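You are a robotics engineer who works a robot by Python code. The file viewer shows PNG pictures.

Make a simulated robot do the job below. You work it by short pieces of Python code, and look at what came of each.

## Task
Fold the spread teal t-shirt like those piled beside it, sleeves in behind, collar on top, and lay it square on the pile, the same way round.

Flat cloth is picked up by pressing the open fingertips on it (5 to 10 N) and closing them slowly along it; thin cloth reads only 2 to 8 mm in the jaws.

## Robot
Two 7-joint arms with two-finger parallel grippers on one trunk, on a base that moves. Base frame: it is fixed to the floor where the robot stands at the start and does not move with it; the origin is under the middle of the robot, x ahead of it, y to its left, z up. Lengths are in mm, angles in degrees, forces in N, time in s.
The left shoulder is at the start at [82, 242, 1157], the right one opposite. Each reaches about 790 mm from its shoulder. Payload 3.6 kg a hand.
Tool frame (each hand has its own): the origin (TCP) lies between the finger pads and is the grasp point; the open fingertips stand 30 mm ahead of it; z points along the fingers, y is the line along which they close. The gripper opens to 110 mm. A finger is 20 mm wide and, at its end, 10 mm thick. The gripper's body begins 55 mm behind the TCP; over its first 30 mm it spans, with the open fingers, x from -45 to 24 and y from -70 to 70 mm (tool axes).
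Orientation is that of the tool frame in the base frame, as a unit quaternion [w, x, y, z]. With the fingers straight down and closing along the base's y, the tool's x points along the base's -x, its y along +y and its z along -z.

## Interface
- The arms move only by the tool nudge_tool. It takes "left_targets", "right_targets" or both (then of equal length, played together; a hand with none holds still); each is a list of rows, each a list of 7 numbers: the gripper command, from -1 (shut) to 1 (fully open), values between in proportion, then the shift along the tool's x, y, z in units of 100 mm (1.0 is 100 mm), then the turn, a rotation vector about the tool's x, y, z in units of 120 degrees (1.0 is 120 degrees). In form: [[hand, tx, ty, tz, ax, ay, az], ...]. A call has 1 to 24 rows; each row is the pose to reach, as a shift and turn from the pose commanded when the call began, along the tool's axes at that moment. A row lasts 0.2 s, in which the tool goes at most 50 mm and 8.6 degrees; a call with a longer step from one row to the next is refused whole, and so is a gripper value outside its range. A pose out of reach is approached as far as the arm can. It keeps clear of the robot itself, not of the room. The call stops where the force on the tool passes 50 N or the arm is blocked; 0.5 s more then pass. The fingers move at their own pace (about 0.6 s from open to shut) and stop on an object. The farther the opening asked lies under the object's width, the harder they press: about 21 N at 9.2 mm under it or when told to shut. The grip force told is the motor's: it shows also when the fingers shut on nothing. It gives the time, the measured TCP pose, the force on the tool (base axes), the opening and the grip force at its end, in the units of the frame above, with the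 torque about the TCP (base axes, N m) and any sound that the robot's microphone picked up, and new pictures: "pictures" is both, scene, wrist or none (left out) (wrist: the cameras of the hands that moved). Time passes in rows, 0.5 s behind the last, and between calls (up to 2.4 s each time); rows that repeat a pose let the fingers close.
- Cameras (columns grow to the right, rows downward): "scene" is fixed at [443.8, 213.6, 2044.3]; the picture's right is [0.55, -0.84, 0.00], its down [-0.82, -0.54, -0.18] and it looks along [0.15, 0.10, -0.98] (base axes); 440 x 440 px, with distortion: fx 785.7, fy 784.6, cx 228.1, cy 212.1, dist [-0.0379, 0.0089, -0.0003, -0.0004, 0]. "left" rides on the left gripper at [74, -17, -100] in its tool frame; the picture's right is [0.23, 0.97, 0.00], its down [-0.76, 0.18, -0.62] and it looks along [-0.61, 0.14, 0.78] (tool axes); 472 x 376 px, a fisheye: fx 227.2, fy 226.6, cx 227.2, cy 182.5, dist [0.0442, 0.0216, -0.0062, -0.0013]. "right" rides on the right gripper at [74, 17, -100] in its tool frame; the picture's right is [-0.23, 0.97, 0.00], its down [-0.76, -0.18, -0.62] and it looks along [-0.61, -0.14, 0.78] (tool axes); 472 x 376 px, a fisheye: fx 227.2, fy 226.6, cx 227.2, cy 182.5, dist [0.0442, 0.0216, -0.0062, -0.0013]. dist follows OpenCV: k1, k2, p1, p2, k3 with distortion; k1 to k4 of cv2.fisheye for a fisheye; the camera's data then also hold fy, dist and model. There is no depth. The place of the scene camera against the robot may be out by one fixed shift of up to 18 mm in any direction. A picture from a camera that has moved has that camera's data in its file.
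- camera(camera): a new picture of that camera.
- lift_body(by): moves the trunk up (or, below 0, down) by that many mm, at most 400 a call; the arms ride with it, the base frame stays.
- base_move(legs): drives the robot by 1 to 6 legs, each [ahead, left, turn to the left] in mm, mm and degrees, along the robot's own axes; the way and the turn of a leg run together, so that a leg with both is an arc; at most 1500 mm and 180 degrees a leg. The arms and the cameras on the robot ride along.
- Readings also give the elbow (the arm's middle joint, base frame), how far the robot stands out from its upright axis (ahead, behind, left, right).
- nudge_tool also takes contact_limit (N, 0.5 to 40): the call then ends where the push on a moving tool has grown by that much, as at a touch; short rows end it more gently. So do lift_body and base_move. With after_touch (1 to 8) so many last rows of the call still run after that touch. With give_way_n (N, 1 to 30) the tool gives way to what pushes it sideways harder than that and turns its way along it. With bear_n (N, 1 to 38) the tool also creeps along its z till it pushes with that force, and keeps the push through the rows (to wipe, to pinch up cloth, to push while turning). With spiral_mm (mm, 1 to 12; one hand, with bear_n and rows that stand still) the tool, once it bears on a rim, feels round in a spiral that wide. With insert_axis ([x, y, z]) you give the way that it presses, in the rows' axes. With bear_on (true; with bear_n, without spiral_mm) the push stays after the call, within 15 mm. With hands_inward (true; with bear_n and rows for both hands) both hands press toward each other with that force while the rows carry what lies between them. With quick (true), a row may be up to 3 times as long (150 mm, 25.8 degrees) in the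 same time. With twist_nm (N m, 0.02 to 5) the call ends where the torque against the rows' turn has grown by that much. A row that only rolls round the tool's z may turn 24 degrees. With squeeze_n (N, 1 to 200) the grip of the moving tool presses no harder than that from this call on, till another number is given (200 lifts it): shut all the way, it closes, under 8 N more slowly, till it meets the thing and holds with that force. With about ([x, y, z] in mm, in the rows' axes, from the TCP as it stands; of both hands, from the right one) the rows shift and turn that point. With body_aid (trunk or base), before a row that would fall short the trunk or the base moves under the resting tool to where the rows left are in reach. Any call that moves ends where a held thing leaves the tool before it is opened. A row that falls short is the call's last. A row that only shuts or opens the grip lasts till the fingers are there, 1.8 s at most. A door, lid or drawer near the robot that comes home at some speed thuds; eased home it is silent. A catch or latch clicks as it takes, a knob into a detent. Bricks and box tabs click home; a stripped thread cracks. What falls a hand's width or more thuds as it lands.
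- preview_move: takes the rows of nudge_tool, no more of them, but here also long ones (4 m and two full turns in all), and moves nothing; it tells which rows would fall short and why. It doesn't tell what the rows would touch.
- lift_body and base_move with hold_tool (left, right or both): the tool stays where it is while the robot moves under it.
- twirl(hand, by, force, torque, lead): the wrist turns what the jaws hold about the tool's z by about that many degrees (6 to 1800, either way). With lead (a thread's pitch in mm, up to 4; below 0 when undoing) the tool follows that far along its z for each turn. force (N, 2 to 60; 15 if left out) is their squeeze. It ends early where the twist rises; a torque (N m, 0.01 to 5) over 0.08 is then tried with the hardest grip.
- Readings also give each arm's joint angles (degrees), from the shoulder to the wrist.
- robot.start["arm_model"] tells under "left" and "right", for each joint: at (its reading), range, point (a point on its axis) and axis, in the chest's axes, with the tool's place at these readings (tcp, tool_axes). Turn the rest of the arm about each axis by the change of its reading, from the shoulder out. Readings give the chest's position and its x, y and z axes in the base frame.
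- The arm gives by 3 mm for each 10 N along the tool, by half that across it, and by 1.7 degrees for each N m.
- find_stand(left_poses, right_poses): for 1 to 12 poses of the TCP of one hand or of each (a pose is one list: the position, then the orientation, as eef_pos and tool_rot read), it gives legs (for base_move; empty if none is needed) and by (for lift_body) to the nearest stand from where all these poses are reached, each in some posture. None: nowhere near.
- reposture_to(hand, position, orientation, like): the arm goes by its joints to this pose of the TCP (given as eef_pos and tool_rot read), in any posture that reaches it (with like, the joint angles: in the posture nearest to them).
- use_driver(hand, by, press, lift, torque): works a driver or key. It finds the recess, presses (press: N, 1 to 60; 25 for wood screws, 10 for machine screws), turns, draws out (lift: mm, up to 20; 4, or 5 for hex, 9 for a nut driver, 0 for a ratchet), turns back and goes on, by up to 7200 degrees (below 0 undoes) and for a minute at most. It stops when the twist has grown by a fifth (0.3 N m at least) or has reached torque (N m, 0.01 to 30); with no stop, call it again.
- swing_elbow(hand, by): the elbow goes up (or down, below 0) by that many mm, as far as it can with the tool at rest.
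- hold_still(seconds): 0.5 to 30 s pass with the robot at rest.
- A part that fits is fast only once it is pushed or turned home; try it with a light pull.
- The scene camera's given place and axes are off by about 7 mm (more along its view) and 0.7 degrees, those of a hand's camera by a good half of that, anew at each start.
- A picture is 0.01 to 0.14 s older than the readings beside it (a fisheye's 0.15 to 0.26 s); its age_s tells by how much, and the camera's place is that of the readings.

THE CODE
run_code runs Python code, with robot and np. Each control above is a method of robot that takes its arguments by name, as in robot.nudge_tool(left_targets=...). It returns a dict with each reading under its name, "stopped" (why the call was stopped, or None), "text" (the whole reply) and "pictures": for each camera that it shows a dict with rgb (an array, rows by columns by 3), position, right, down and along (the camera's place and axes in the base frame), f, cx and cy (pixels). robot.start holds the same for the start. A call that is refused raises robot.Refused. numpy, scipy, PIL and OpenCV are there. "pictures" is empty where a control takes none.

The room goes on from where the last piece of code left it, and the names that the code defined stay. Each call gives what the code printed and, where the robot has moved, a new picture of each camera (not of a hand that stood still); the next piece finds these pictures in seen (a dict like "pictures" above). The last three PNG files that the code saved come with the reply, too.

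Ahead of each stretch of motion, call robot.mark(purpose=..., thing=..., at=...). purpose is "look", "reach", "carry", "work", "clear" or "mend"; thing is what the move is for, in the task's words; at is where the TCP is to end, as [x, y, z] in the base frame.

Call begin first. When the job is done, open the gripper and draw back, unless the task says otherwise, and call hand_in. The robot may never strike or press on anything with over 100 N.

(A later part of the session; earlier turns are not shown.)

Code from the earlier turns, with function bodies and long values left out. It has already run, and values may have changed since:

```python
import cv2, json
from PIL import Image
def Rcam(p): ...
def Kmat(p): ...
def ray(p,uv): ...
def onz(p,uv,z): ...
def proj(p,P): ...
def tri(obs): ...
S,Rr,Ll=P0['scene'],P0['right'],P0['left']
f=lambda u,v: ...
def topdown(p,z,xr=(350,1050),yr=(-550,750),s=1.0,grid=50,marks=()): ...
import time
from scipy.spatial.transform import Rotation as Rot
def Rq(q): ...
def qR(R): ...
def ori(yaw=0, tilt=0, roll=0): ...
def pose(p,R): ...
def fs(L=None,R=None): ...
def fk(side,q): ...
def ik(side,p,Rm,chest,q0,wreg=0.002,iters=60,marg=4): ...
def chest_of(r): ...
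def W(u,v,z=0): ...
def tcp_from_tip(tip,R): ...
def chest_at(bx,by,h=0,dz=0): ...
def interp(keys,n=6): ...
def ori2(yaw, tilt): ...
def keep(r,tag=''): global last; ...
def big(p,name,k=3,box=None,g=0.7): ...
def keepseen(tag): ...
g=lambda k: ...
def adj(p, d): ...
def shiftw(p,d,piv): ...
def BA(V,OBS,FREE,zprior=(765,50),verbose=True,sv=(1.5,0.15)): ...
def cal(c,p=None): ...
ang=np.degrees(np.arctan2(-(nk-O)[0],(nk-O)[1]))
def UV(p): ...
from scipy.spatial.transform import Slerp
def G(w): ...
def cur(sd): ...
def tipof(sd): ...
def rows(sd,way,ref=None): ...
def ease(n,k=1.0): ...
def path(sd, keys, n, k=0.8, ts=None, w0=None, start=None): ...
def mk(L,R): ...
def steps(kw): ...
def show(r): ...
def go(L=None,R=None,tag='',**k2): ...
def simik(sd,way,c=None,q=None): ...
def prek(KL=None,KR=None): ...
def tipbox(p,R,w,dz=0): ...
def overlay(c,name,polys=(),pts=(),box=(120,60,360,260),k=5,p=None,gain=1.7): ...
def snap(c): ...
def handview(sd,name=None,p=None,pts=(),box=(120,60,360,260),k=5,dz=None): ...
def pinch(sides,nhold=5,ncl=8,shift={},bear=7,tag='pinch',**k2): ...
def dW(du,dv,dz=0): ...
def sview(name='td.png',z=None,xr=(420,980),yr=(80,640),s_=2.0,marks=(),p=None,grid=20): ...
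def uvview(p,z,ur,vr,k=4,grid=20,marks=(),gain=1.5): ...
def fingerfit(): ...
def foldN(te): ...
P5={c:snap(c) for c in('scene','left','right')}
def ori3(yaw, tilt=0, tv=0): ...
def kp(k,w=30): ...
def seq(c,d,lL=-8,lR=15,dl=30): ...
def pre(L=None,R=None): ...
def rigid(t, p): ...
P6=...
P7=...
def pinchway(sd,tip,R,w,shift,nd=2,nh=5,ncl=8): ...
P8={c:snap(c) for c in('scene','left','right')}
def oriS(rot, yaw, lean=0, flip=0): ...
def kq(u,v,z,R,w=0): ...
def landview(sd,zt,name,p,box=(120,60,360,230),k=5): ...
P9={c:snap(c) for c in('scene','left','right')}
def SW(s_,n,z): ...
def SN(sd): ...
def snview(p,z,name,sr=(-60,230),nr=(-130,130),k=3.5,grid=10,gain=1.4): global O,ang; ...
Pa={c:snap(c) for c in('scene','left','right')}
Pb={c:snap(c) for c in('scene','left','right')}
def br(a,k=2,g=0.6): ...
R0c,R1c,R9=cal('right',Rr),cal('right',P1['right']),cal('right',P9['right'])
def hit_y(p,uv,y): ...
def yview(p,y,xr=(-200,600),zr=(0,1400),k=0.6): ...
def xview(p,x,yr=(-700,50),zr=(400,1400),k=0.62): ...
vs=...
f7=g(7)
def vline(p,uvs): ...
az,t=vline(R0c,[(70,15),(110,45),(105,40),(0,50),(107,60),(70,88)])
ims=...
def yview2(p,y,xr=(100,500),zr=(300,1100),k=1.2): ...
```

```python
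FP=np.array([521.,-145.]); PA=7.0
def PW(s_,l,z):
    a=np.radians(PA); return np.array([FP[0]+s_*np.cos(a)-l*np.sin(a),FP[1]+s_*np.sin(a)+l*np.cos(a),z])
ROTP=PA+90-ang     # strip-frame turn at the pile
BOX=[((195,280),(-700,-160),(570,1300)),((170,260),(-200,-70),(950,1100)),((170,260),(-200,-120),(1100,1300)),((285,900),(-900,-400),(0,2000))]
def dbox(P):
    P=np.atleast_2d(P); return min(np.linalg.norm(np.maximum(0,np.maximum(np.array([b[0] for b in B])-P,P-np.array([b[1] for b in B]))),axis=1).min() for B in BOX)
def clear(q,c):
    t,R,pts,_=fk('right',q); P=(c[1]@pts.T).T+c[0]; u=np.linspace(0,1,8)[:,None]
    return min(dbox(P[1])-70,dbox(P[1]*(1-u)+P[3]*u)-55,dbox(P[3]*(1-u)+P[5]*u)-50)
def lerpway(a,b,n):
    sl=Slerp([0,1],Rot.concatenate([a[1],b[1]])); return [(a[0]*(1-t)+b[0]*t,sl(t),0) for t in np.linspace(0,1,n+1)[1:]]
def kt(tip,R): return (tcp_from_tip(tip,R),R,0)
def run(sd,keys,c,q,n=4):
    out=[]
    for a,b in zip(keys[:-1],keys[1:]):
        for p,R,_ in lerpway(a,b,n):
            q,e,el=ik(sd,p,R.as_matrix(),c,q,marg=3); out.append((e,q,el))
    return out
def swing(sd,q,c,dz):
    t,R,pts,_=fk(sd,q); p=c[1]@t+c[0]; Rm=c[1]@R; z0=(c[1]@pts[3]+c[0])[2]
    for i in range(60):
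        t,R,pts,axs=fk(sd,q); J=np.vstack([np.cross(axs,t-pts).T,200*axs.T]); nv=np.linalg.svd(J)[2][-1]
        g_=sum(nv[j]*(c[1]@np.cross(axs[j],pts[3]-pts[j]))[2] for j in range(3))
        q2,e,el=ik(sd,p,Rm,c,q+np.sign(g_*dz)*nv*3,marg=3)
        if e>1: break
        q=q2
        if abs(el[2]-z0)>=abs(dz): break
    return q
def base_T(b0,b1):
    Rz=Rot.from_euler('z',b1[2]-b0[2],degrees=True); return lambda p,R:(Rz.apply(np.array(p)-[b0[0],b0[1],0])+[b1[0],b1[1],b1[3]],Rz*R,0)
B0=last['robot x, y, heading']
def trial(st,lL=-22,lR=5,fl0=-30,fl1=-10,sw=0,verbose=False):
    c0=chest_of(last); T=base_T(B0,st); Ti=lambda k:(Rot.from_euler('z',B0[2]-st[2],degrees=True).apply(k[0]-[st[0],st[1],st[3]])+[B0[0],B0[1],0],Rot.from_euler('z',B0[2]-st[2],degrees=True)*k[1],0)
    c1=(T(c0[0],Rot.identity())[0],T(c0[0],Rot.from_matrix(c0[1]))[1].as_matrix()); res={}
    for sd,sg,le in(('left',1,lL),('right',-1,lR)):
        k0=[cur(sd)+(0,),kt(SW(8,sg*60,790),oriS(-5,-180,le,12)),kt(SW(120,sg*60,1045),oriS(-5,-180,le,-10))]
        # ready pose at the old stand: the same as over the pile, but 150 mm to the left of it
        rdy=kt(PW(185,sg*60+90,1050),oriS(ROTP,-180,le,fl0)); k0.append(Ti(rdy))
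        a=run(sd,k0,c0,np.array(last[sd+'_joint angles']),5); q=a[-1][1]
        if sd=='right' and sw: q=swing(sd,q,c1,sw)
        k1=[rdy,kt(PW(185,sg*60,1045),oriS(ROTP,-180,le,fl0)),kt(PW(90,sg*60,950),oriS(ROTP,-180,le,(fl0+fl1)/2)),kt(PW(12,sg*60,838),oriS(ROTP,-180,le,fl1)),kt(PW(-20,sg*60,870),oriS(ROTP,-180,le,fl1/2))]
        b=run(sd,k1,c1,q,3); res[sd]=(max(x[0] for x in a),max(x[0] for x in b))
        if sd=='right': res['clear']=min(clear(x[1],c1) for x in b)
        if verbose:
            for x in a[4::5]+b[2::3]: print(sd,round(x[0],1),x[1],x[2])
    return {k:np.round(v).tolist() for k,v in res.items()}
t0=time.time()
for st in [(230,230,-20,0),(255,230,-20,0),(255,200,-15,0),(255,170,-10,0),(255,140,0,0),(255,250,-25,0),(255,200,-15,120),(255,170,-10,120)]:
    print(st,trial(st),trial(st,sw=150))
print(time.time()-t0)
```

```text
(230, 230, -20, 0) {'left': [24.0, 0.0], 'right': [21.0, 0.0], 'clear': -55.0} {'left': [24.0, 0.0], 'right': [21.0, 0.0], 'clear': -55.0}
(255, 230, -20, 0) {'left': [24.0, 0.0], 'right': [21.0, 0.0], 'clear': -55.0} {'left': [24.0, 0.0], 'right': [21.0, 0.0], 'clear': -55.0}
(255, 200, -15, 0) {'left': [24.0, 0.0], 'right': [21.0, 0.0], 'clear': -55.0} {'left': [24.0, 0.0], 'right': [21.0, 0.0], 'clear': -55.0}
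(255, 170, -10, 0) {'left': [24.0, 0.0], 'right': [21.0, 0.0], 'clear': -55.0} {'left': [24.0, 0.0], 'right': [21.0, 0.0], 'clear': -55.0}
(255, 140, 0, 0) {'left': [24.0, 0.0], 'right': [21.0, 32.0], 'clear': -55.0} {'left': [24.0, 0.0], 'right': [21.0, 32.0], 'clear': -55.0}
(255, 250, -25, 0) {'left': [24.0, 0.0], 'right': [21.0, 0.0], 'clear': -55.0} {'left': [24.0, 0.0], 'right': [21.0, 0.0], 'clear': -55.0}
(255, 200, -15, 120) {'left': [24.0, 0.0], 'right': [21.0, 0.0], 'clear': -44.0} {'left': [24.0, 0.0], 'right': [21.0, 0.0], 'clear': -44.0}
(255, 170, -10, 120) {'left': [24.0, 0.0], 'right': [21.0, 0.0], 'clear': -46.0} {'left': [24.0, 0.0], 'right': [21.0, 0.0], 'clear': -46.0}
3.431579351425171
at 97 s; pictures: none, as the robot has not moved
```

```python
print(trial((255,200,-15,0),verbose=True)); print(trial((255,200,-15,0),sw=250,verbose=True))
def sweep(sd,p,R,c,q0):
    # all elbow places along the self-motion, both ways
    out=[]
    for sg in(1,-1):
        q,e,el=ik(sd,p,R.as_matrix(),c,q0,marg=3); prev=None
        for i in range(120):
            t,Rr_,pts,axs=fk(sd,q); J=np.vstack([np.cross(axs,t-pts).T,200*axs.T]); nv=np.linalg.svd(J)[2][-1]
            nv=nv*sg*np.sign(nv[2]) if prev is None else nv*np.sign(nv@prev); prev=nv
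            q2,e,el=ik(sd,p,R.as_matrix(),c,q+nv*4,marg=3)
            if e>1 or np.linalg.norm(q2-q)<0.5: break
            q=q2; out.append((sg*(i+1),q,el))
    return sorted(out,key=lambda a:a[0])
def chest_st(st):
    c0=chest_of(last); T=base_T(B0,st); return (T(c0[0],Rot.identity())[0],T(c0[0],Rot.from_matrix(c0[1]))[1].as_matrix())
c1=chest_st((255,200,-15,0)); k=kt(PW(12,-60,838),oriS(ROTP,-180,5,-10))
for i,q,el in sweep('right',k[0],k[1],c1,np.array([90,40,-100,120,-130,90,0.]))[::5]: print(i,q,el,round(clear(q,c1)))
```

```text
left 0.1 [  72.7    3.5  -76.3   61.4  126.2 -139.9  -68.1] [ 561.5  505.5 1020.2]
left 23.9 [ 106.1   39.1  -83.4   89.3  161.  -128.3  -80.3] [ 532.4  689.5 1219. ]
left 0.1 [ 126.8    8.7 -100.2  115.3  100.   -87.9   63.8] [ 561.   533.8 1294.6]
left 0.0 [122.5  -5.7 -99.2  93.6 100.1 -87.2  56.3] [ 658.6  282.4 1271.2]
left 0.0 [ 114.9  -13.1 -103.6   99.1   94.8  -82.    70.8] [ 651.5  243.9 1227.9]
left 0.1 [  99.4  -20.  -111.5   96.1   82.3  -74.8   78.4] [ 637.6  212.6 1144.4]
left 0.0 [ 100.3  -20.  -105.6   98.6   87.7  -77.2   79.4] [ 637.2  211.8 1151.7]
right 0.0 [  82.5    9.9 -103.8  112.2 -146.    85.3   85.2] [ 576.6    5.8 1057.2]
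right 20.8 [ 126.1  -20.   -93.    77.6 -102.3  110.    62.9] [ 546.3  165.6 1255.3]
right 0.2 [ 134.1   52.8 -114.   122.5 -108.1   68.1  -61.5] [ 461.6 -201.2 1265.4]
right 0.0 [ 133.8   61.8 -117.1  113.4 -102.4   68.1  -81.8] [ 347.3 -345.  1241.5]
right 0.0 [ 131.7   73.4 -126.1  126.8 -111.5   71.3  -80.5] [ 296.5 -361.9 1201.6]
right 0.0 [ 121.2   77.8 -136.2  129.7 -122.4   66.5  -77.5] [ 278.5 -365.7 1168.9]
right 0.0 [ 128.7   83.5 -135.9  133.8 -120.9   81.3  -85.9] [ 248.8 -365.  1165.7]
{'left': [24.0, 0.0], 'right': [21.0, 0.0], 'clear': -55.0}
left 0.1 [  72.7    3.5  -76.3   61.4  126.2 -139.9  -68.1] [ 561.5  505.5 1020.2]
left 23.9 [ 106.1   39.1  -83.4   89.3  161.  -128.3  -80.3] [ 532.4  689.5 1219. ]
left 0.1 [ 126.8    8.7 -100.2  115.3  100.   -87.9   63.8] [ 561.   533.8 1294.6]
left 0.0 [122.5  -5.7 -99.2  93.6 100.1 -87.2  56.3] [ 658.6  282.4 1271.2]
left 0.0 [ 114.9  -13.1 -103.6   99.1   94.8  -82.    70.8] [ 651.5  243.9 1227.9]
left 0.1 [  99.4  -20.  -111.5   96.1   82.3  -74.8   78.4] [ 637.6  212.6 1144.4]
left 0.0 [ 100.3  -20.  -105.6   98.6   87.7  -77.2   79.4] [ 637.2  211.8 1151.7]
right 0.0 [  82.5    9.9 -103.8  112.2 -146.    85.3   85.2] [ 576.6    5.8 1057.2]
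right 20.8 [ 126.1  -20.   -93.    77.6 -102.3  110.    62.9] [ 546.3  165.6 1255.3]
right 0.2 [ 134.1   52.8 -114.   122.5 -108.1   68.1  -61.5] [ 461.6 -201.2 1265.4]
right 0.0 [ 153.3   52.7 -143.8  113.4  -85.9   50.7  -80.3] [ 345.1 -318.7 1306.1]
right 0.0 [ 146.3   68.6 -143.9  126.8 -105.7   62.5  -77.6] [ 301.1 -354.8 1235.2]
right 0.0 [ 127.8   76.  -144.   129.7 -120.9   63.5  -75.8] [ 283.9 -365.  1179.7]
right 0.0 [ 136.1   82.4 -144.   133.8 -119.8   79.4  -85. ] [ 251.1 -364.9 1172.7]
{'left': [24.0, 0.0], 'right': [21.0, 0.0], 'clear': -55.0}
-11 [ 127.8   76.  -144.   129.7 -120.9   63.5  -75.8] [ 283.8 -365.  1179.8] -55
-6 [ 116.6   78.7 -131.   129.7 -123.3   68.1  -78.4] [ 275.6 -365.9 1162.9] -55
-1 [ 103.6   80.3 -116.7  129.7 -125.2   71.7  -80.5] [ 269.6 -365.9 1149.4] -55
5 [  87.6   81.1  -99.4  129.7 -127.1   75.2  -82.6] [ 264.3 -365.2 1136.5] -55
10 [  74.2   81.2  -84.9  129.7 -128.5   77.8  -84.2] [ 260.6 -364.3 1126.6] -55
15 [  60.8   80.7  -70.5  129.7 -130.1   80.5  -85.9] [ 257.1 -362.9 1116.1] -55
20 [  47.7   79.6  -56.1  129.7 -132.1   83.7  -88. ] [ 253.1 -360.8 1103.9] -55
25 [  35.    77.4  -41.9  129.7 -134.7   88.   -90.8] [ 248.6 -357.3 1087.8] -55
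30 [  24.    73.4  -28.5  129.7 -138.9   94.4  -95.2] [ 243.3 -350.4 1064.2] -55
35 [  16.1   67.1  -17.3  129.7 -145.3  103.4 -101.9] [ 238.4 -337.7 1031.8] -55
40 [  12.1   59.5   -9.3  129.7 -153.8  114.1 -110.6] [ 236.4 -319.1  996.4] -55
at 97 s; pictures: none, as the robot has not moved
```

```python
def camfrom(sd,p,R):
    p0,R0=cur(sd); c=cal(sd,Pb[sd]); q=dict(c); M=(R*R0.inv())
    q['position']=M.apply(c['position']-p0)+p
    for k in('right','down','along'): q[k]=M.apply(c[k])
    return q
tg=np.array([[240,y,z] for y in(-170,-300) for z in(1000,1200,1400)])
best=[]
for yaw in(-180,-200,-160):
  for le,fl in((-10,-45),(-20,-45),(-25,-40),(-10,-55),(0,-50)):
    k=kt(SW(40,55,1060),oriS(-5,yaw,le,fl)); c=camfrom('left',k[0],k[1])
    e=max(x[0] for x in run('left',[cur('left')+(0,),k],chest_of(last),np.array(last['left_joint angles']),8))
    print(yaw,le,fl,round(e),c['position'].round(),proj(c,tg).round().astype(int).tolist())
```

```text
-180 -10 -45 0 [ 758.  452. 1124.] [[302, 181], [345, 219], [387, 258], [319, 167], [358, 201], [396, 236]]
-180 -20 -45 0 [ 776.  439. 1111.] [[309, 152], [349, 194], [387, 236], [326, 139], [363, 176], [398, 214]]
-180 -25 -40 12 [ 783.  427. 1110.] [[322, 148], [359, 194], [392, 241], [342, 135], [375, 177], [406, 220]]
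-180 -10 -55 0 [ 758.  462. 1107.] [[280, 166], [326, 198], [371, 231], [294, 151], [336, 179], [376, 208]]
-180 0 -50 0 [ 738.  469. 1125.] [[286, 202], [333, 235], [380, 267], [300, 188], [343, 216], [385, 245]]
-200 -10 -45 0 [ 760.  432. 1143.] [[341, 154], [395, 181], [450, 211], [354, 136], [404, 159], [454, 185]]
-200 -20 -45 0 [ 778.  419. 1130.] [[339, 124], [392, 154], [444, 188], [353, 105], [402, 131], [450, 161]]
-200 -25 -40 12 [ 785.  405. 1127.] [[351, 115], [402, 151], [450, 191], [367, 97], [415, 129], [459, 165]]
-200 -10 -55 0 [ 761.  446. 1129.] [[315, 146], [371, 165], [426, 186], [325, 127], [375, 143], [425, 161]]
-200 0 -50 0 [ 740.  452. 1146.] [[331, 181], [387, 201], [445, 223], [342, 162], [393, 179], [445, 197]]
-160 -10 -45 0 [ 747.  471. 1108.] [[259, 195], [290, 241], [319, 287], [277, 186], [305, 227], [332, 268]]
-160 -20 -45 0 [ 765.  459. 1097.] [[272, 170], [299, 219], [324, 267], [292, 162], [316, 206], [338, 249]]
-160 -25 -40 12 [ 773.  449. 1098.] [[286, 169], [308, 221], [327, 272], [307, 163], [327, 210], [344, 256]]
-160 -10 -55 0 [ 747.  478. 1088.] [[242, 175], [277, 217], [310, 258], [258, 164], [290, 202], [320, 239]]
-160 0 -50 0 [ 726.  485. 1107.] [[238, 211], [275, 253], [311, 294], [254, 201], [287, 238], [320, 274]]
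at 97 s; pictures: none, as the robot has not moved
```

```python
La=path('left',[(SW(150,72,950),oriS(-5,-186,-14,-15),30),(SW(50,70,1060),oriS(-5,-195,-18,-40),34)],13,k=0.6)
Ra=path('right',[(SW(100,-61,852),oriS(-5,-180,9,16),30),(SW(0,-61,835),oriS(-5,-180,5,12),34)],13,k=0.6)
t=pre(La,Ra)
if t.startswith('every'):
    robot.mark(purpose='look',thing='garment hanging beside the pile',at=La[-1][0].round().tolist())
    r=go(La,Ra,tag='look',pictures='none')
    Pc={c:snap(c) for c in('scene','left','right')}
    big(Pc['left'],'l.png',4,(172,0,472,300),g=0.6)
    Image.fromarray(xview(cal('left',Pc['left']),240,yr=(-800,100),zr=(500,1600),k=0.9)).save('a.png')
```

```text
left_targets 13 max step 24.5 5.7
right_targets 13 max step 19.7 1.2
every row is in reach
t 99.7 stopped None
left tip [ 674.5  370.2 1059.9] uv [-24.9 198.4] F [-0.2, 0.1, 0.0] w 34.7 gf 0.1 q [78.4, 30.6, -43.7, 89.1, 157.0, -130.1, -94.2] el [547.0, 655.9, 1074.9]
right tip [543.3 323.5 833.8] uv [-158.8  160.1] F [-0.4, 0.0, 0.2] w 32.4 gf 0.0 q [86.5, 11.8, -99.6, 117.5, -143.1, 90.1, 84.4] el [582.0, -3.8, 1081.1]
["left joints allow a turn about the tool's z of: [90.0, -290.0]", "right joints allow a turn about the tool's z of: [110.0, -320.0]", 'chest position: [261.2, 273.0, 1160.8]']
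at 100 s; pictures: scene, right, left, l.png, a.png
```

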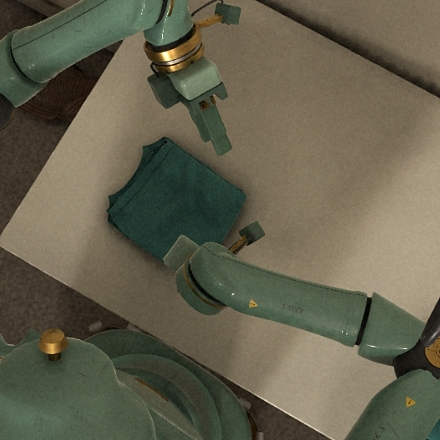

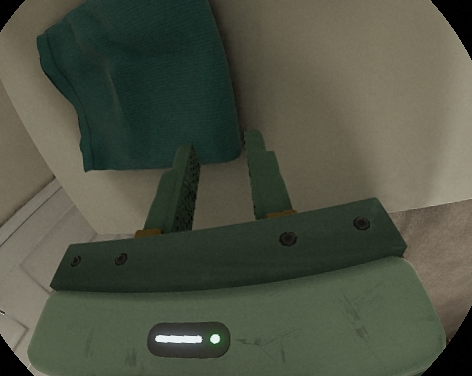

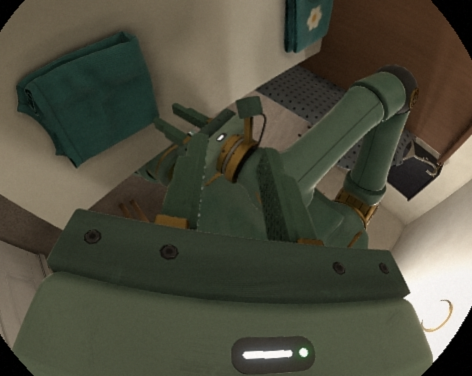

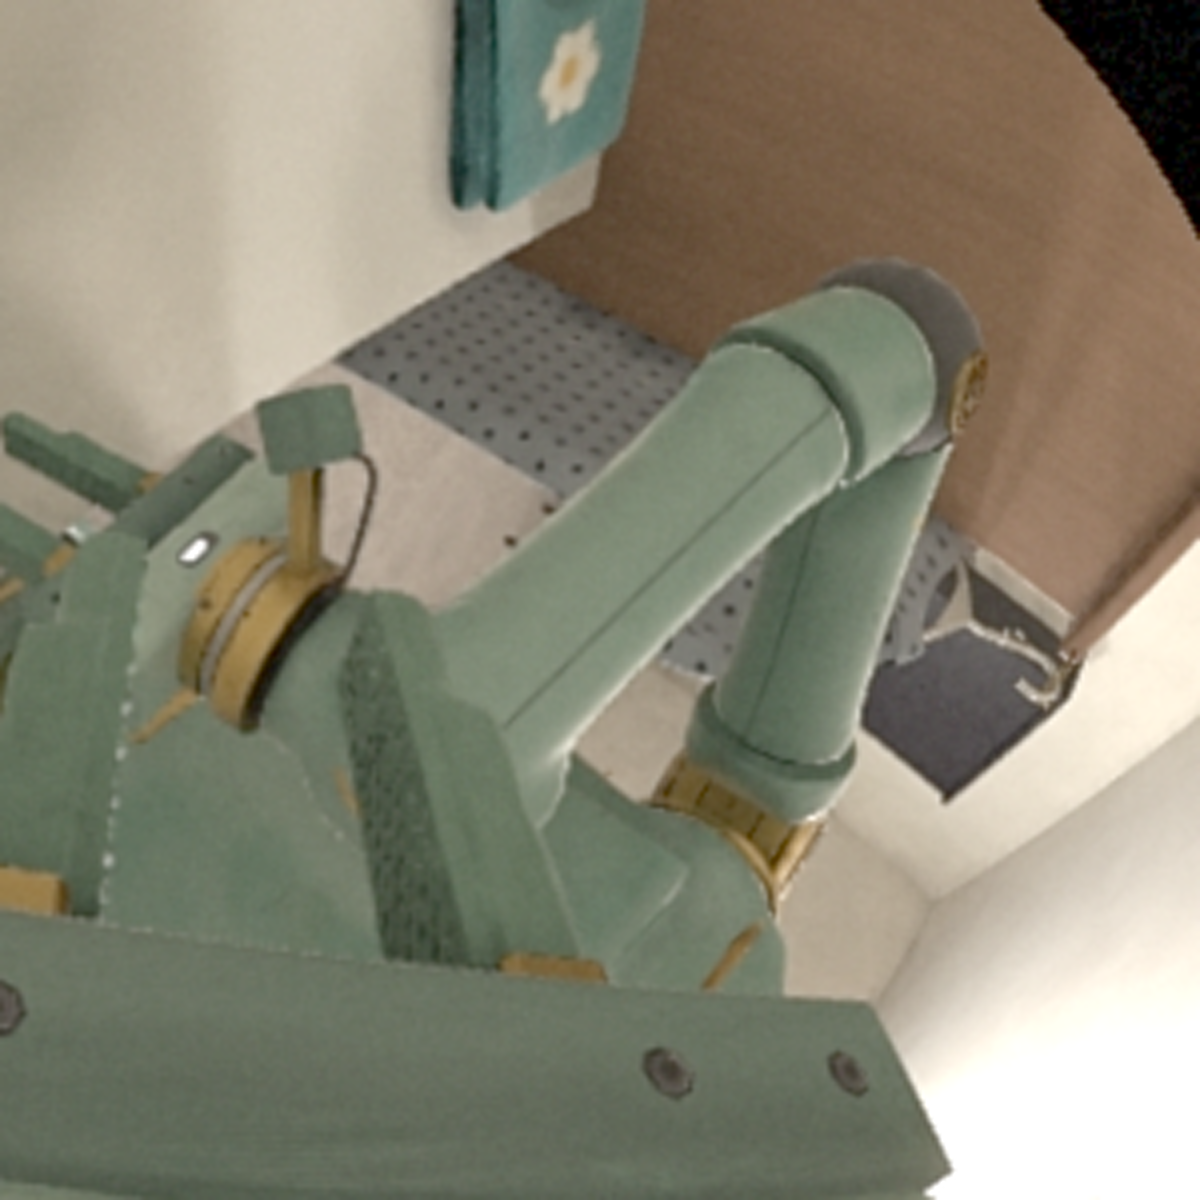

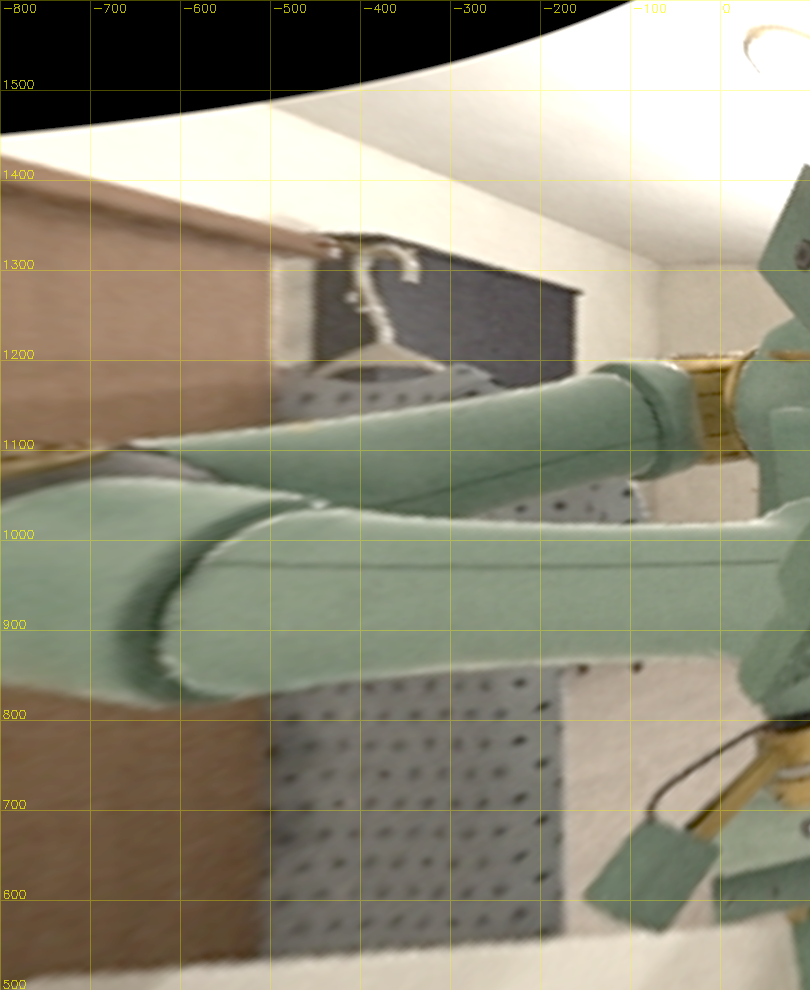

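```python
BOX=[((190,285),(-600,-165),(560,1140)),((200,280),(-600,-230),(1100,1175)),((200,280),(-600,-290),(1100,1220)),((220,290),(-420,-330),(1200,1335)),
     ((165,260),(-170,-70),(940,1080)),((170,260),(-170,-120),(1000,1115)),((275,900),(-900,-395),(0,1335))]
BLO=np.array([[b[0] for b in B] for B in BOX]); BHI=np.array([[b[1] for b in B] for B in BOX])
def dbox(P):
    P=np.atleast_2d(P)[:,None]; return np.linalg.norm(np.maximum(0,np.maximum(BLO-P,P-BHI)),axis=2).min()
def lay(st,lL,lR,fl0,fl1,verbose=False,qs=None):
    c1=chest_st(st); res={}
    for sd,sg,le,q in(('left',1,lL,[120,10,-95,110,100,-90,60.]),('right',-1,lR,[125,45,-110,115,-108,70,-55.])):
        rdy=kt(PW(185,sg*60+90,1050),oriS(ROTP,-180,le,fl0)); q,e,_=ik(sd,rdy[0],rdy[1].as_matrix(),c1,q,marg=3)
        k1=[rdy,kt(PW(185,sg*60,1045),oriS(ROTP,-180,le,fl0)),kt(PW(90,sg*60,950),oriS(ROTP,-180,le,(fl0+fl1)/2)),kt(PW(12,sg*60,838),oriS(ROTP,-180,le,fl1)),kt(PW(-20,sg*60,850),oriS(ROTP,-180,le,fl1+5))]
        b=run(sd,k1,c1,q,2); res[sd]=round(max(x[0] for x in b))
        if sd=='right': res['clear']=round(min(clear(x[1],c1) for x in b))
        else: res['q2']=round(min(x[1][1] for x in b))
        if verbose:
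            for x in b[1::2]: print(sd,round(x[0],1),x[1],x[2])
    return res
t0=time.time(); out=[]
for dz in(100,200,300):
  for st in[(250,150,0),(250,170,-8),(250,200,-15),(250,120,5),(200,140,-8),(150,140,-12)]:
    for lL,lR in((-20,5),(-30,-5)):
        o=lay(st+(dz,),lL,lR,-20,-5); out.append((st,dz,lL,lR,o)); print(out[-1])
print(time.time()-t0)
```

```text
((250, 150, 0), 100, -20, 5, {'left': 0, 'q2': -20, 'right': 0, 'clear': -55})
((250, 150, 0), 100, -30, -5, {'left': 0, 'q2': -16, 'right': 0, 'clear': -55})
((250, 170, -8), 100, -20, 5, {'left': 0, 'q2': -20, 'right': 0, 'clear': -48})
((250, 170, -8), 100, -30, -5, {'left': 0, 'q2': -13, 'right': 0, 'clear': -39})
((250, 200, -15), 100, -20, 5, {'left': 0, 'q2': -18, 'right': 0, 'clear': -23})
((250, 200, -15), 100, -30, -5, {'left': 0, 'q2': -12, 'right': 0, 'clear': -12})
((250, 120, 5), 100, -20, 5, {'left': 0, 'q2': -20, 'right': 0, 'clear': -55})
((250, 120, 5), 100, -30, -5, {'left': 0, 'q2': -14, 'right': 9, 'clear': -55})
((200, 140, -8), 100, -20, 5, {'left': 0, 'q2': -11, 'right': 0, 'clear': -55})
((200, 140, -8), 100, -30, -5, {'left': 0, 'q2': -3, 'right': 0, 'clear': -42})
((150, 140, -12), 100, -20, 5, {'left': 0, 'q2': -3, 'right': 0, 'clear': -41})
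((150, 140, -12), 100, -30, -5, {'left': 0, 'q2': 3, 'right': 0, 'clear': -22})
((250, 150, 0), 200, -20, 5, {'left': 0, 'q2': -20, 'right': 0, 'clear': -45})
((250, 150, 0), 200, -30, -5, {'left': 0, 'q2': -17, 'right': 5, 'clear': -30})
((250, 170, -8), 200, -20, 5, {'left': 0, 'q2': -20, 'right': 0, 'clear': -31})
((250, 170, -8), 200, -30, -5, {'left': 0, 'q2': -14, 'right': 0, 'clear': -16})
((250, 200, -15), 200, -20, 5, {'left': 0, 'q2': -20, 'right': 0, 'clear': -3})
((250, 200, -15), 200, -30, -5, {'left': 0, 'q2': -13, 'right': 0, 'clear': 9})
((250, 120, 5), 200, -20, 5, {'left': 0, 'q2': -20, 'right': 0, 'clear': -55})
((250, 120, 5), 200, -30, -5, {'left': 0, 'q2': -15, 'right': 15, 'clear': -46})
((200, 140, -8), 200, -20, 5, {'left': 0, 'q2': -13, 'right': 0, 'clear': -37})
((200, 140, -8), 200, -30, -5, {'left': 0, 'q2': -6, 'right': 0, 'clear': -17})
((150, 140, -12), 200, -20, 5, {'left': 0, 'q2': -7, 'right': 0, 'clear': -14})
((150, 140, -12), 200, -30, -5, {'left': 0, 'q2': -1, 'right': 0, 'clear': 5})
((250, 150, 0), 300, -20, 5, {'left': 32, 'q2': -20, 'right': 0, 'clear': -1})
((250, 150, 0), 300, -30, -5, {'left': 5, 'q2': -20, 'right': 6, 'clear': -5})
((250, 170, -8), 300, -20, 5, {'left': 19, 'q2': -20, 'right': 0, 'clear': 9})
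((250, 170, -8), 300, -30, -5, {'left': 0, 'q2': -20, 'right': 0, 'clear': 22})
((250, 200, -15), 300, -20, 5, {'left': 20, 'q2': -20, 'right': 0, 'clear': 35})
((250, 200, -15), 300, -30, -5, {'left': 0, 'q2': -20, 'right': 0, 'clear': 44})
((250, 120, 5), 300, -20, 5, {'left': 22, 'q2': -20, 'right': 0, 'clear': -28})
((250, 120, 5), 300, -30, -5, {'left': 0, 'q2': -20, 'right': 15, 'clear': -18})
((200, 140, -8), 300, -20, 5, {'left': 1, 'q2': -20, 'right': 0, 'clear': 4})
((200, 140, -8), 300, -30, -5, {'left': 0, 'q2': -16, 'right': 0, 'clear': 20})
((150, 140, -12), 300, -20, 5, {'left': 0, 'q2': -20, 'right': 0, 'clear': 19})
((150, 140, -12), 300, -30, -5, {'left': 0, 'q2': -13, 'right': 0, 'clear': 41})
2.233375072479248
at 100 s; pictures: none, as the robot has not moved
```

```python
t0=time.time(); out=[]
for dz in(0,150,250,320):
  for bx in(130,190,245):
    for by in(150,200,250):
      for h in(-15,-25,-35):
        o=lay((bx,by,h,dz),-25,0,-20,-5)
        if o['left']<2 and o['right']<2: out.append(((bx,by,h,dz),o))
out.sort(key=lambda a:-a[1]['clear'])
for dz in(0,150,250,320):
    for o in [o for o in out if o[0][3]==dz][:7]: print(o)
print(time.time()-t0)
```

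```text
((245, 150, -25, 0), {'left': 0, 'q2': 2, 'right': 0, 'clear': -49})
((245, 200, -25, 0), {'left': 0, 'q2': -5, 'right': 0, 'clear': -50})
((190, 250, -35, 0), {'left': 0, 'q2': 6, 'right': 0, 'clear': -51})
((190, 150, -15, 0), {'left': 0, 'q2': -1, 'right': 0, 'clear': -52})
((130, 250, -25, 0), {'left': 0, 'q2': -1, 'right': 0, 'clear': -54})
((245, 250, -35, 0), {'left': 0, 'q2': -1, 'right': 0, 'clear': -54})
((130, 150, -15, 0), {'left': 0, 'q2': 4, 'right': 0, 'clear': -55})
((130, 250, -15, 150), {'left': 1, 'q2': -20, 'right': 0, 'clear': -1})
((245, 250, -15, 150), {'left': 0, 'q2': -20, 'right': 0, 'clear': -1})
((190, 200, -15, 150), {'left': 0, 'q2': -11, 'right': 0, 'clear': -2})
((245, 200, -25, 150), {'left': 0, 'q2': -5, 'right': 0, 'clear': -2})
((190, 250, -25, 150), {'left': 0, 'q2': -9, 'right': 0, 'clear': -3})
((130, 250, -25, 150), {'left': 0, 'q2': -6, 'right': 0, 'clear': -4})
((190, 250, -15, 150), {'left': 0, 'q2': -20, 'right': 0, 'clear': -4})
((245, 250, -35, 250), {'left': 0, 'q2': -8, 'right': 0, 'clear': 41})
((190, 250, -25, 250), {'left': 0, 'q2': -17, 'right': 0, 'clear': 40})
((190, 250, -35, 250), {'left': 0, 'q2': -3, 'right': 0, 'clear': 38})
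((130, 250, -25, 250), {'left': 0, 'q2': -20, 'right': 0, 'clear': 37})
((245, 250, -25, 250), {'left': 0, 'q2': -19, 'right': 0, 'clear': 36})
((190, 200, -15, 250), {'left': 0, 'q2': -18, 'right': 0, 'clear': 35})
((245, 200, -25, 250), {'left': 0, 'q2': -9, 'right': 0, 'clear': 32})
((245, 250, -35, 320), {'left': 0, 'q2': -18, 'right': 0, 'clear': 74})
((190, 200, -35, 320), {'left': 0, 'q2': -3, 'right': 1, 'clear': 56})
((245, 200, -25, 320), {'left': 0, 'q2': -17, 'right': 0, 'clear': 55})
((190, 200, -25, 320), {'left': 0, 'q2': -17, 'right': 0, 'clear': 50})
((245, 200, -35, 320), {'left': 0, 'q2': -6, 'right': 0, 'clear': 49})
((130, 150, -25, 320), {'left': 0, 'q2': -4, 'right': 0, 'clear': 43})
((190, 150, -35, 320), {'left': 0, 'q2': 7, 'right': 0, 'clear': 41})
6.7671473026275635
at 100 s; pictures: none, as the robot has not moved
```

```python
snview(cal('scene',Pc['scene']),800,'s.png')
La=path('left',[(SW(18,90,930),oriS(-5,-186,-20,-10),34),(SW(3,73,835),oriS(-5,-180,-21,12),34)],13,k=0.6)
t=pre(La,None)
if t.startswith('every'):
    robot.mark(purpose='reach',thing='fold edge of the folded t-shirt',at=La[-1][0].round().tolist())
    r=go(La,None,tag='overRim',pictures='none')
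    Pd={c:snap(c) for c in('scene','left','right')}
    landview('left',795,'left.png',Pd['left'],box=(100,20,360,230),k=4); landview('right',792,'right.png',Pd['right'],box=(100,20,360,230),k=4)
```

```text
left_targets 13 max step 23.9 6.1
every row is in reach
t 102.7 stopped None
left tip [677.  322.7 834.2] uv [-25.4 150.8] F [0.1, 0.0, -0.1] w 34.7 gf 0.1 q [81.3, 3.6, -82.2, 62.5, 135.1, -138.9, -66.7] el [577.8, 506.0, 1060.1]
right tip [543.4 323.4 833.9] uv [-158.7  160. ] F [-0.3, -0.2, 0.1] w 32.4 gf 0.1 q [86.6, 11.8, -99.6, 117.6, -143.0, 90.2, 84.4] el [583.0, -4.1, 1080.0]
["left joints allow a turn about the tool's z of: [120.0, -270.0]", 'chest position: [261.6, 272.8, 1159.7]']
at 103 s; pictures: scene, left, s.png, left.png, right.png
```

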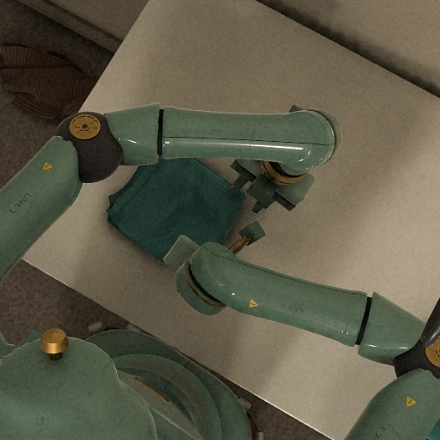

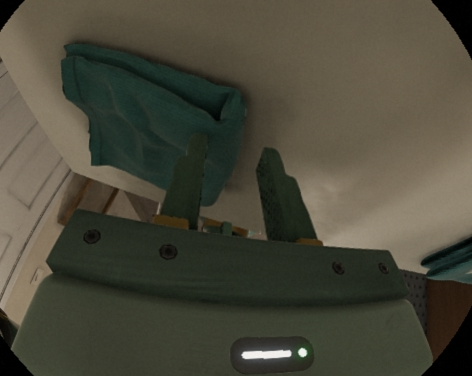

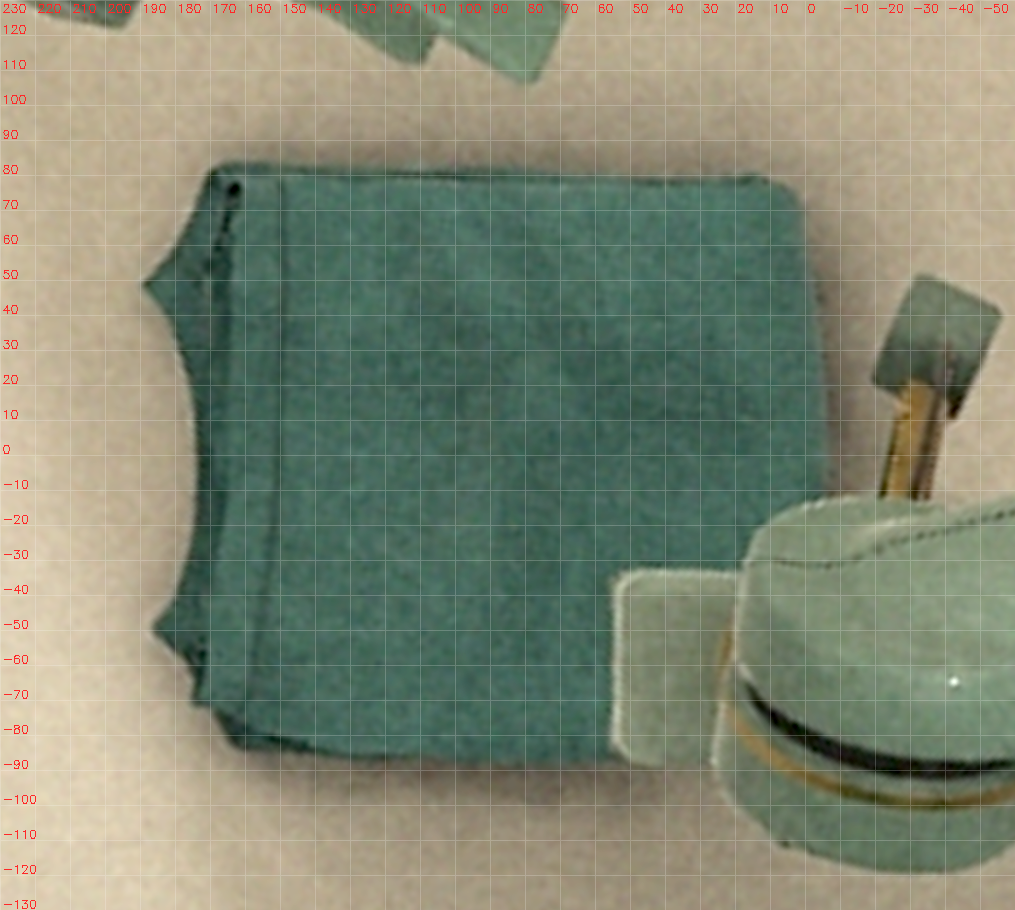

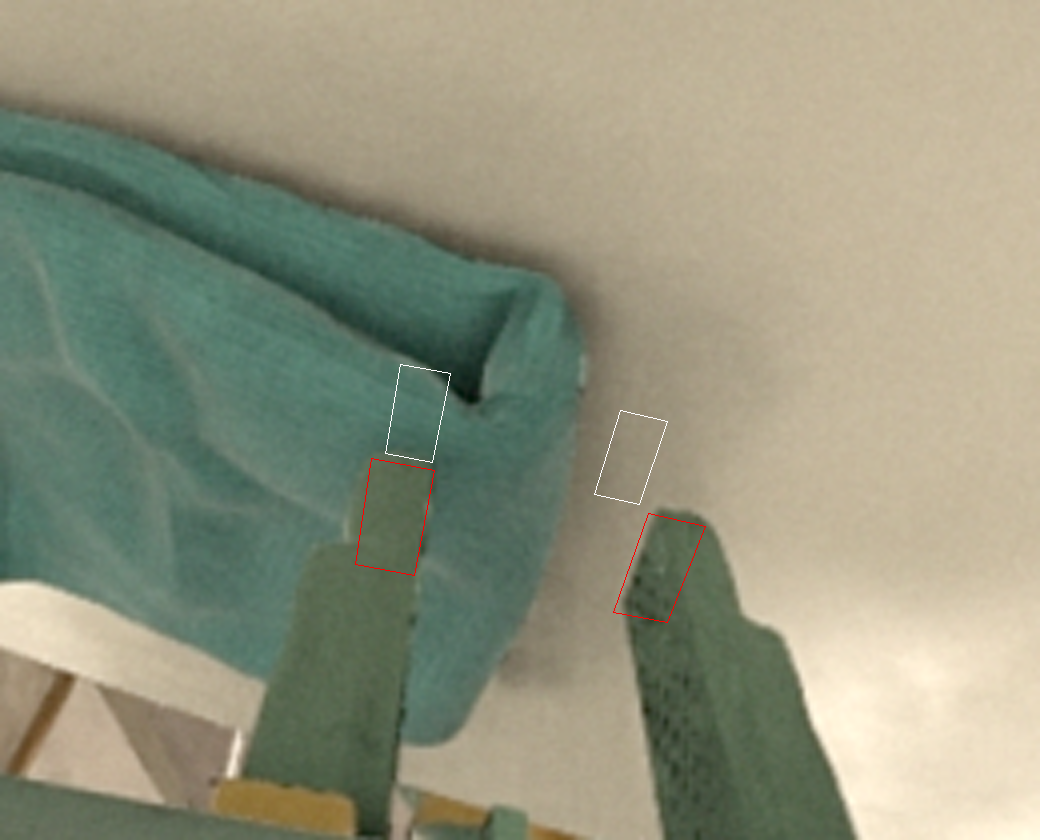

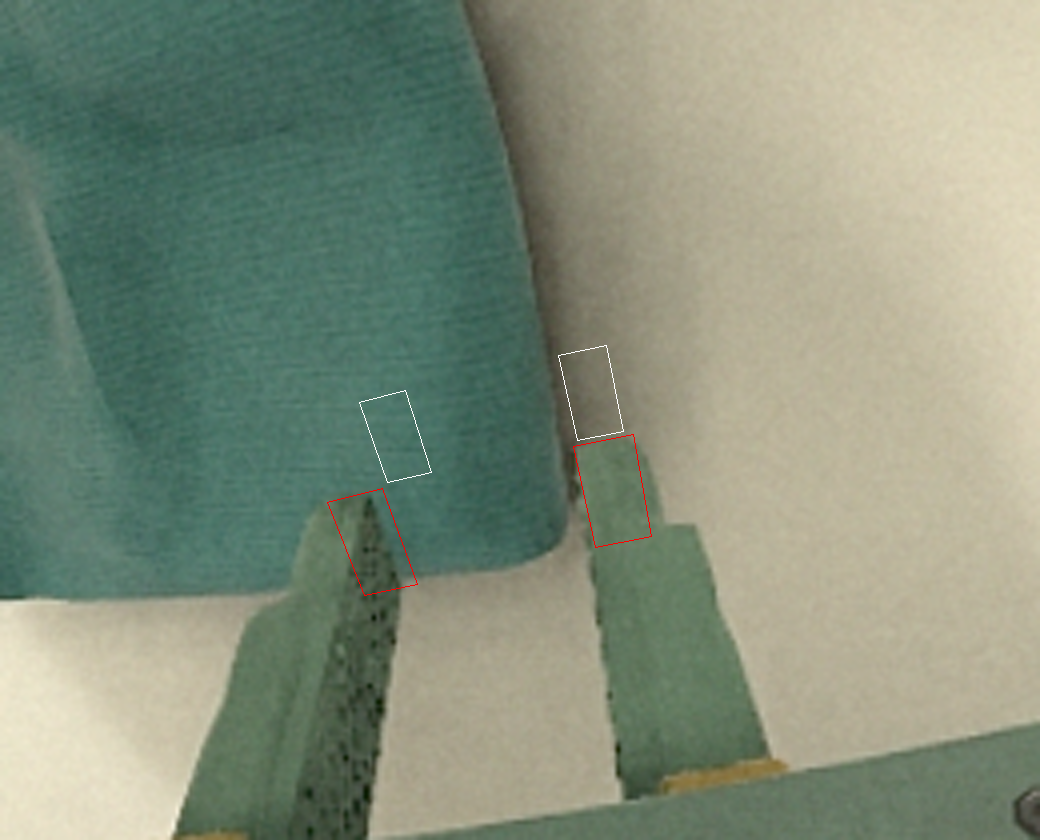

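```python
RL,RR_=oriS(-5,-180,-21,12),oriS(-5,-180,3,12)
def yinner(R): 
    y=R.as_matrix()[:,1]; return y*np.sign(y@(SW(1,0,0)-SW(0,0,0)))
La=pinchway('left',SW(6,59,799),RL,34.7,yinner(RL)*11,nd=4,nh=6,ncl=8)
Ra=pinchway('right',SW(2.5,-64,794),RR_,35.6,yinner(RR_)*11,nd=4,nh=6,ncl=8)
t=pre(La,Ra)
if t.startswith('every'):
    robot.mark(purpose='reach',thing='fold edge of the folded t-shirt',at=La[-1][0].round().tolist())
    r=go(La,Ra,tag='pinchRim',bear_n=6,pictures='none')
    Pe={c:snap(c) for c in('scene','left','right')}
    for c in('left','right'): handview(c,c+'.png',p=Pe[c],box=(60,20,360,240),k=4)
    snview(cal('scene',Pe['scene']),800,'s.png')
```

```text
left_targets 20 max step 9.5 0.1
right_targets 20 max step 10.0 0.5
every row is in reach
t 106.9 stopped None
left tip [658.8 338.  794.8] uv [-42.6 167.2] F [-1.9, -1.0, 7.3] w 7.0 gf 19.1 q [75.5, 7.4, -81.3, 67.3, 128.1, -134.7, -68.5] el [566.9, 527.1, 1031.1]
right tip [540.6 337.5 787.6] uv [-160.6  174.3] F [-0.6, -1.6, 5.3] w 7.4 gf 20.0 q [80.9, 9.1, -102.2, 110.4, -144.9, 86.1, 83.0] el [575.0, 11.1, 1048.9]
["left joints allow a turn about the tool's z of: [120.0, -280.0]", "right joints allow a turn about the tool's z of: [110.0, -310.0]", 'chest position: [260.6, 272.2, 1159.9]']
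at 107 s; pictures: scene, right, left, left.png, right.png, s.png
```

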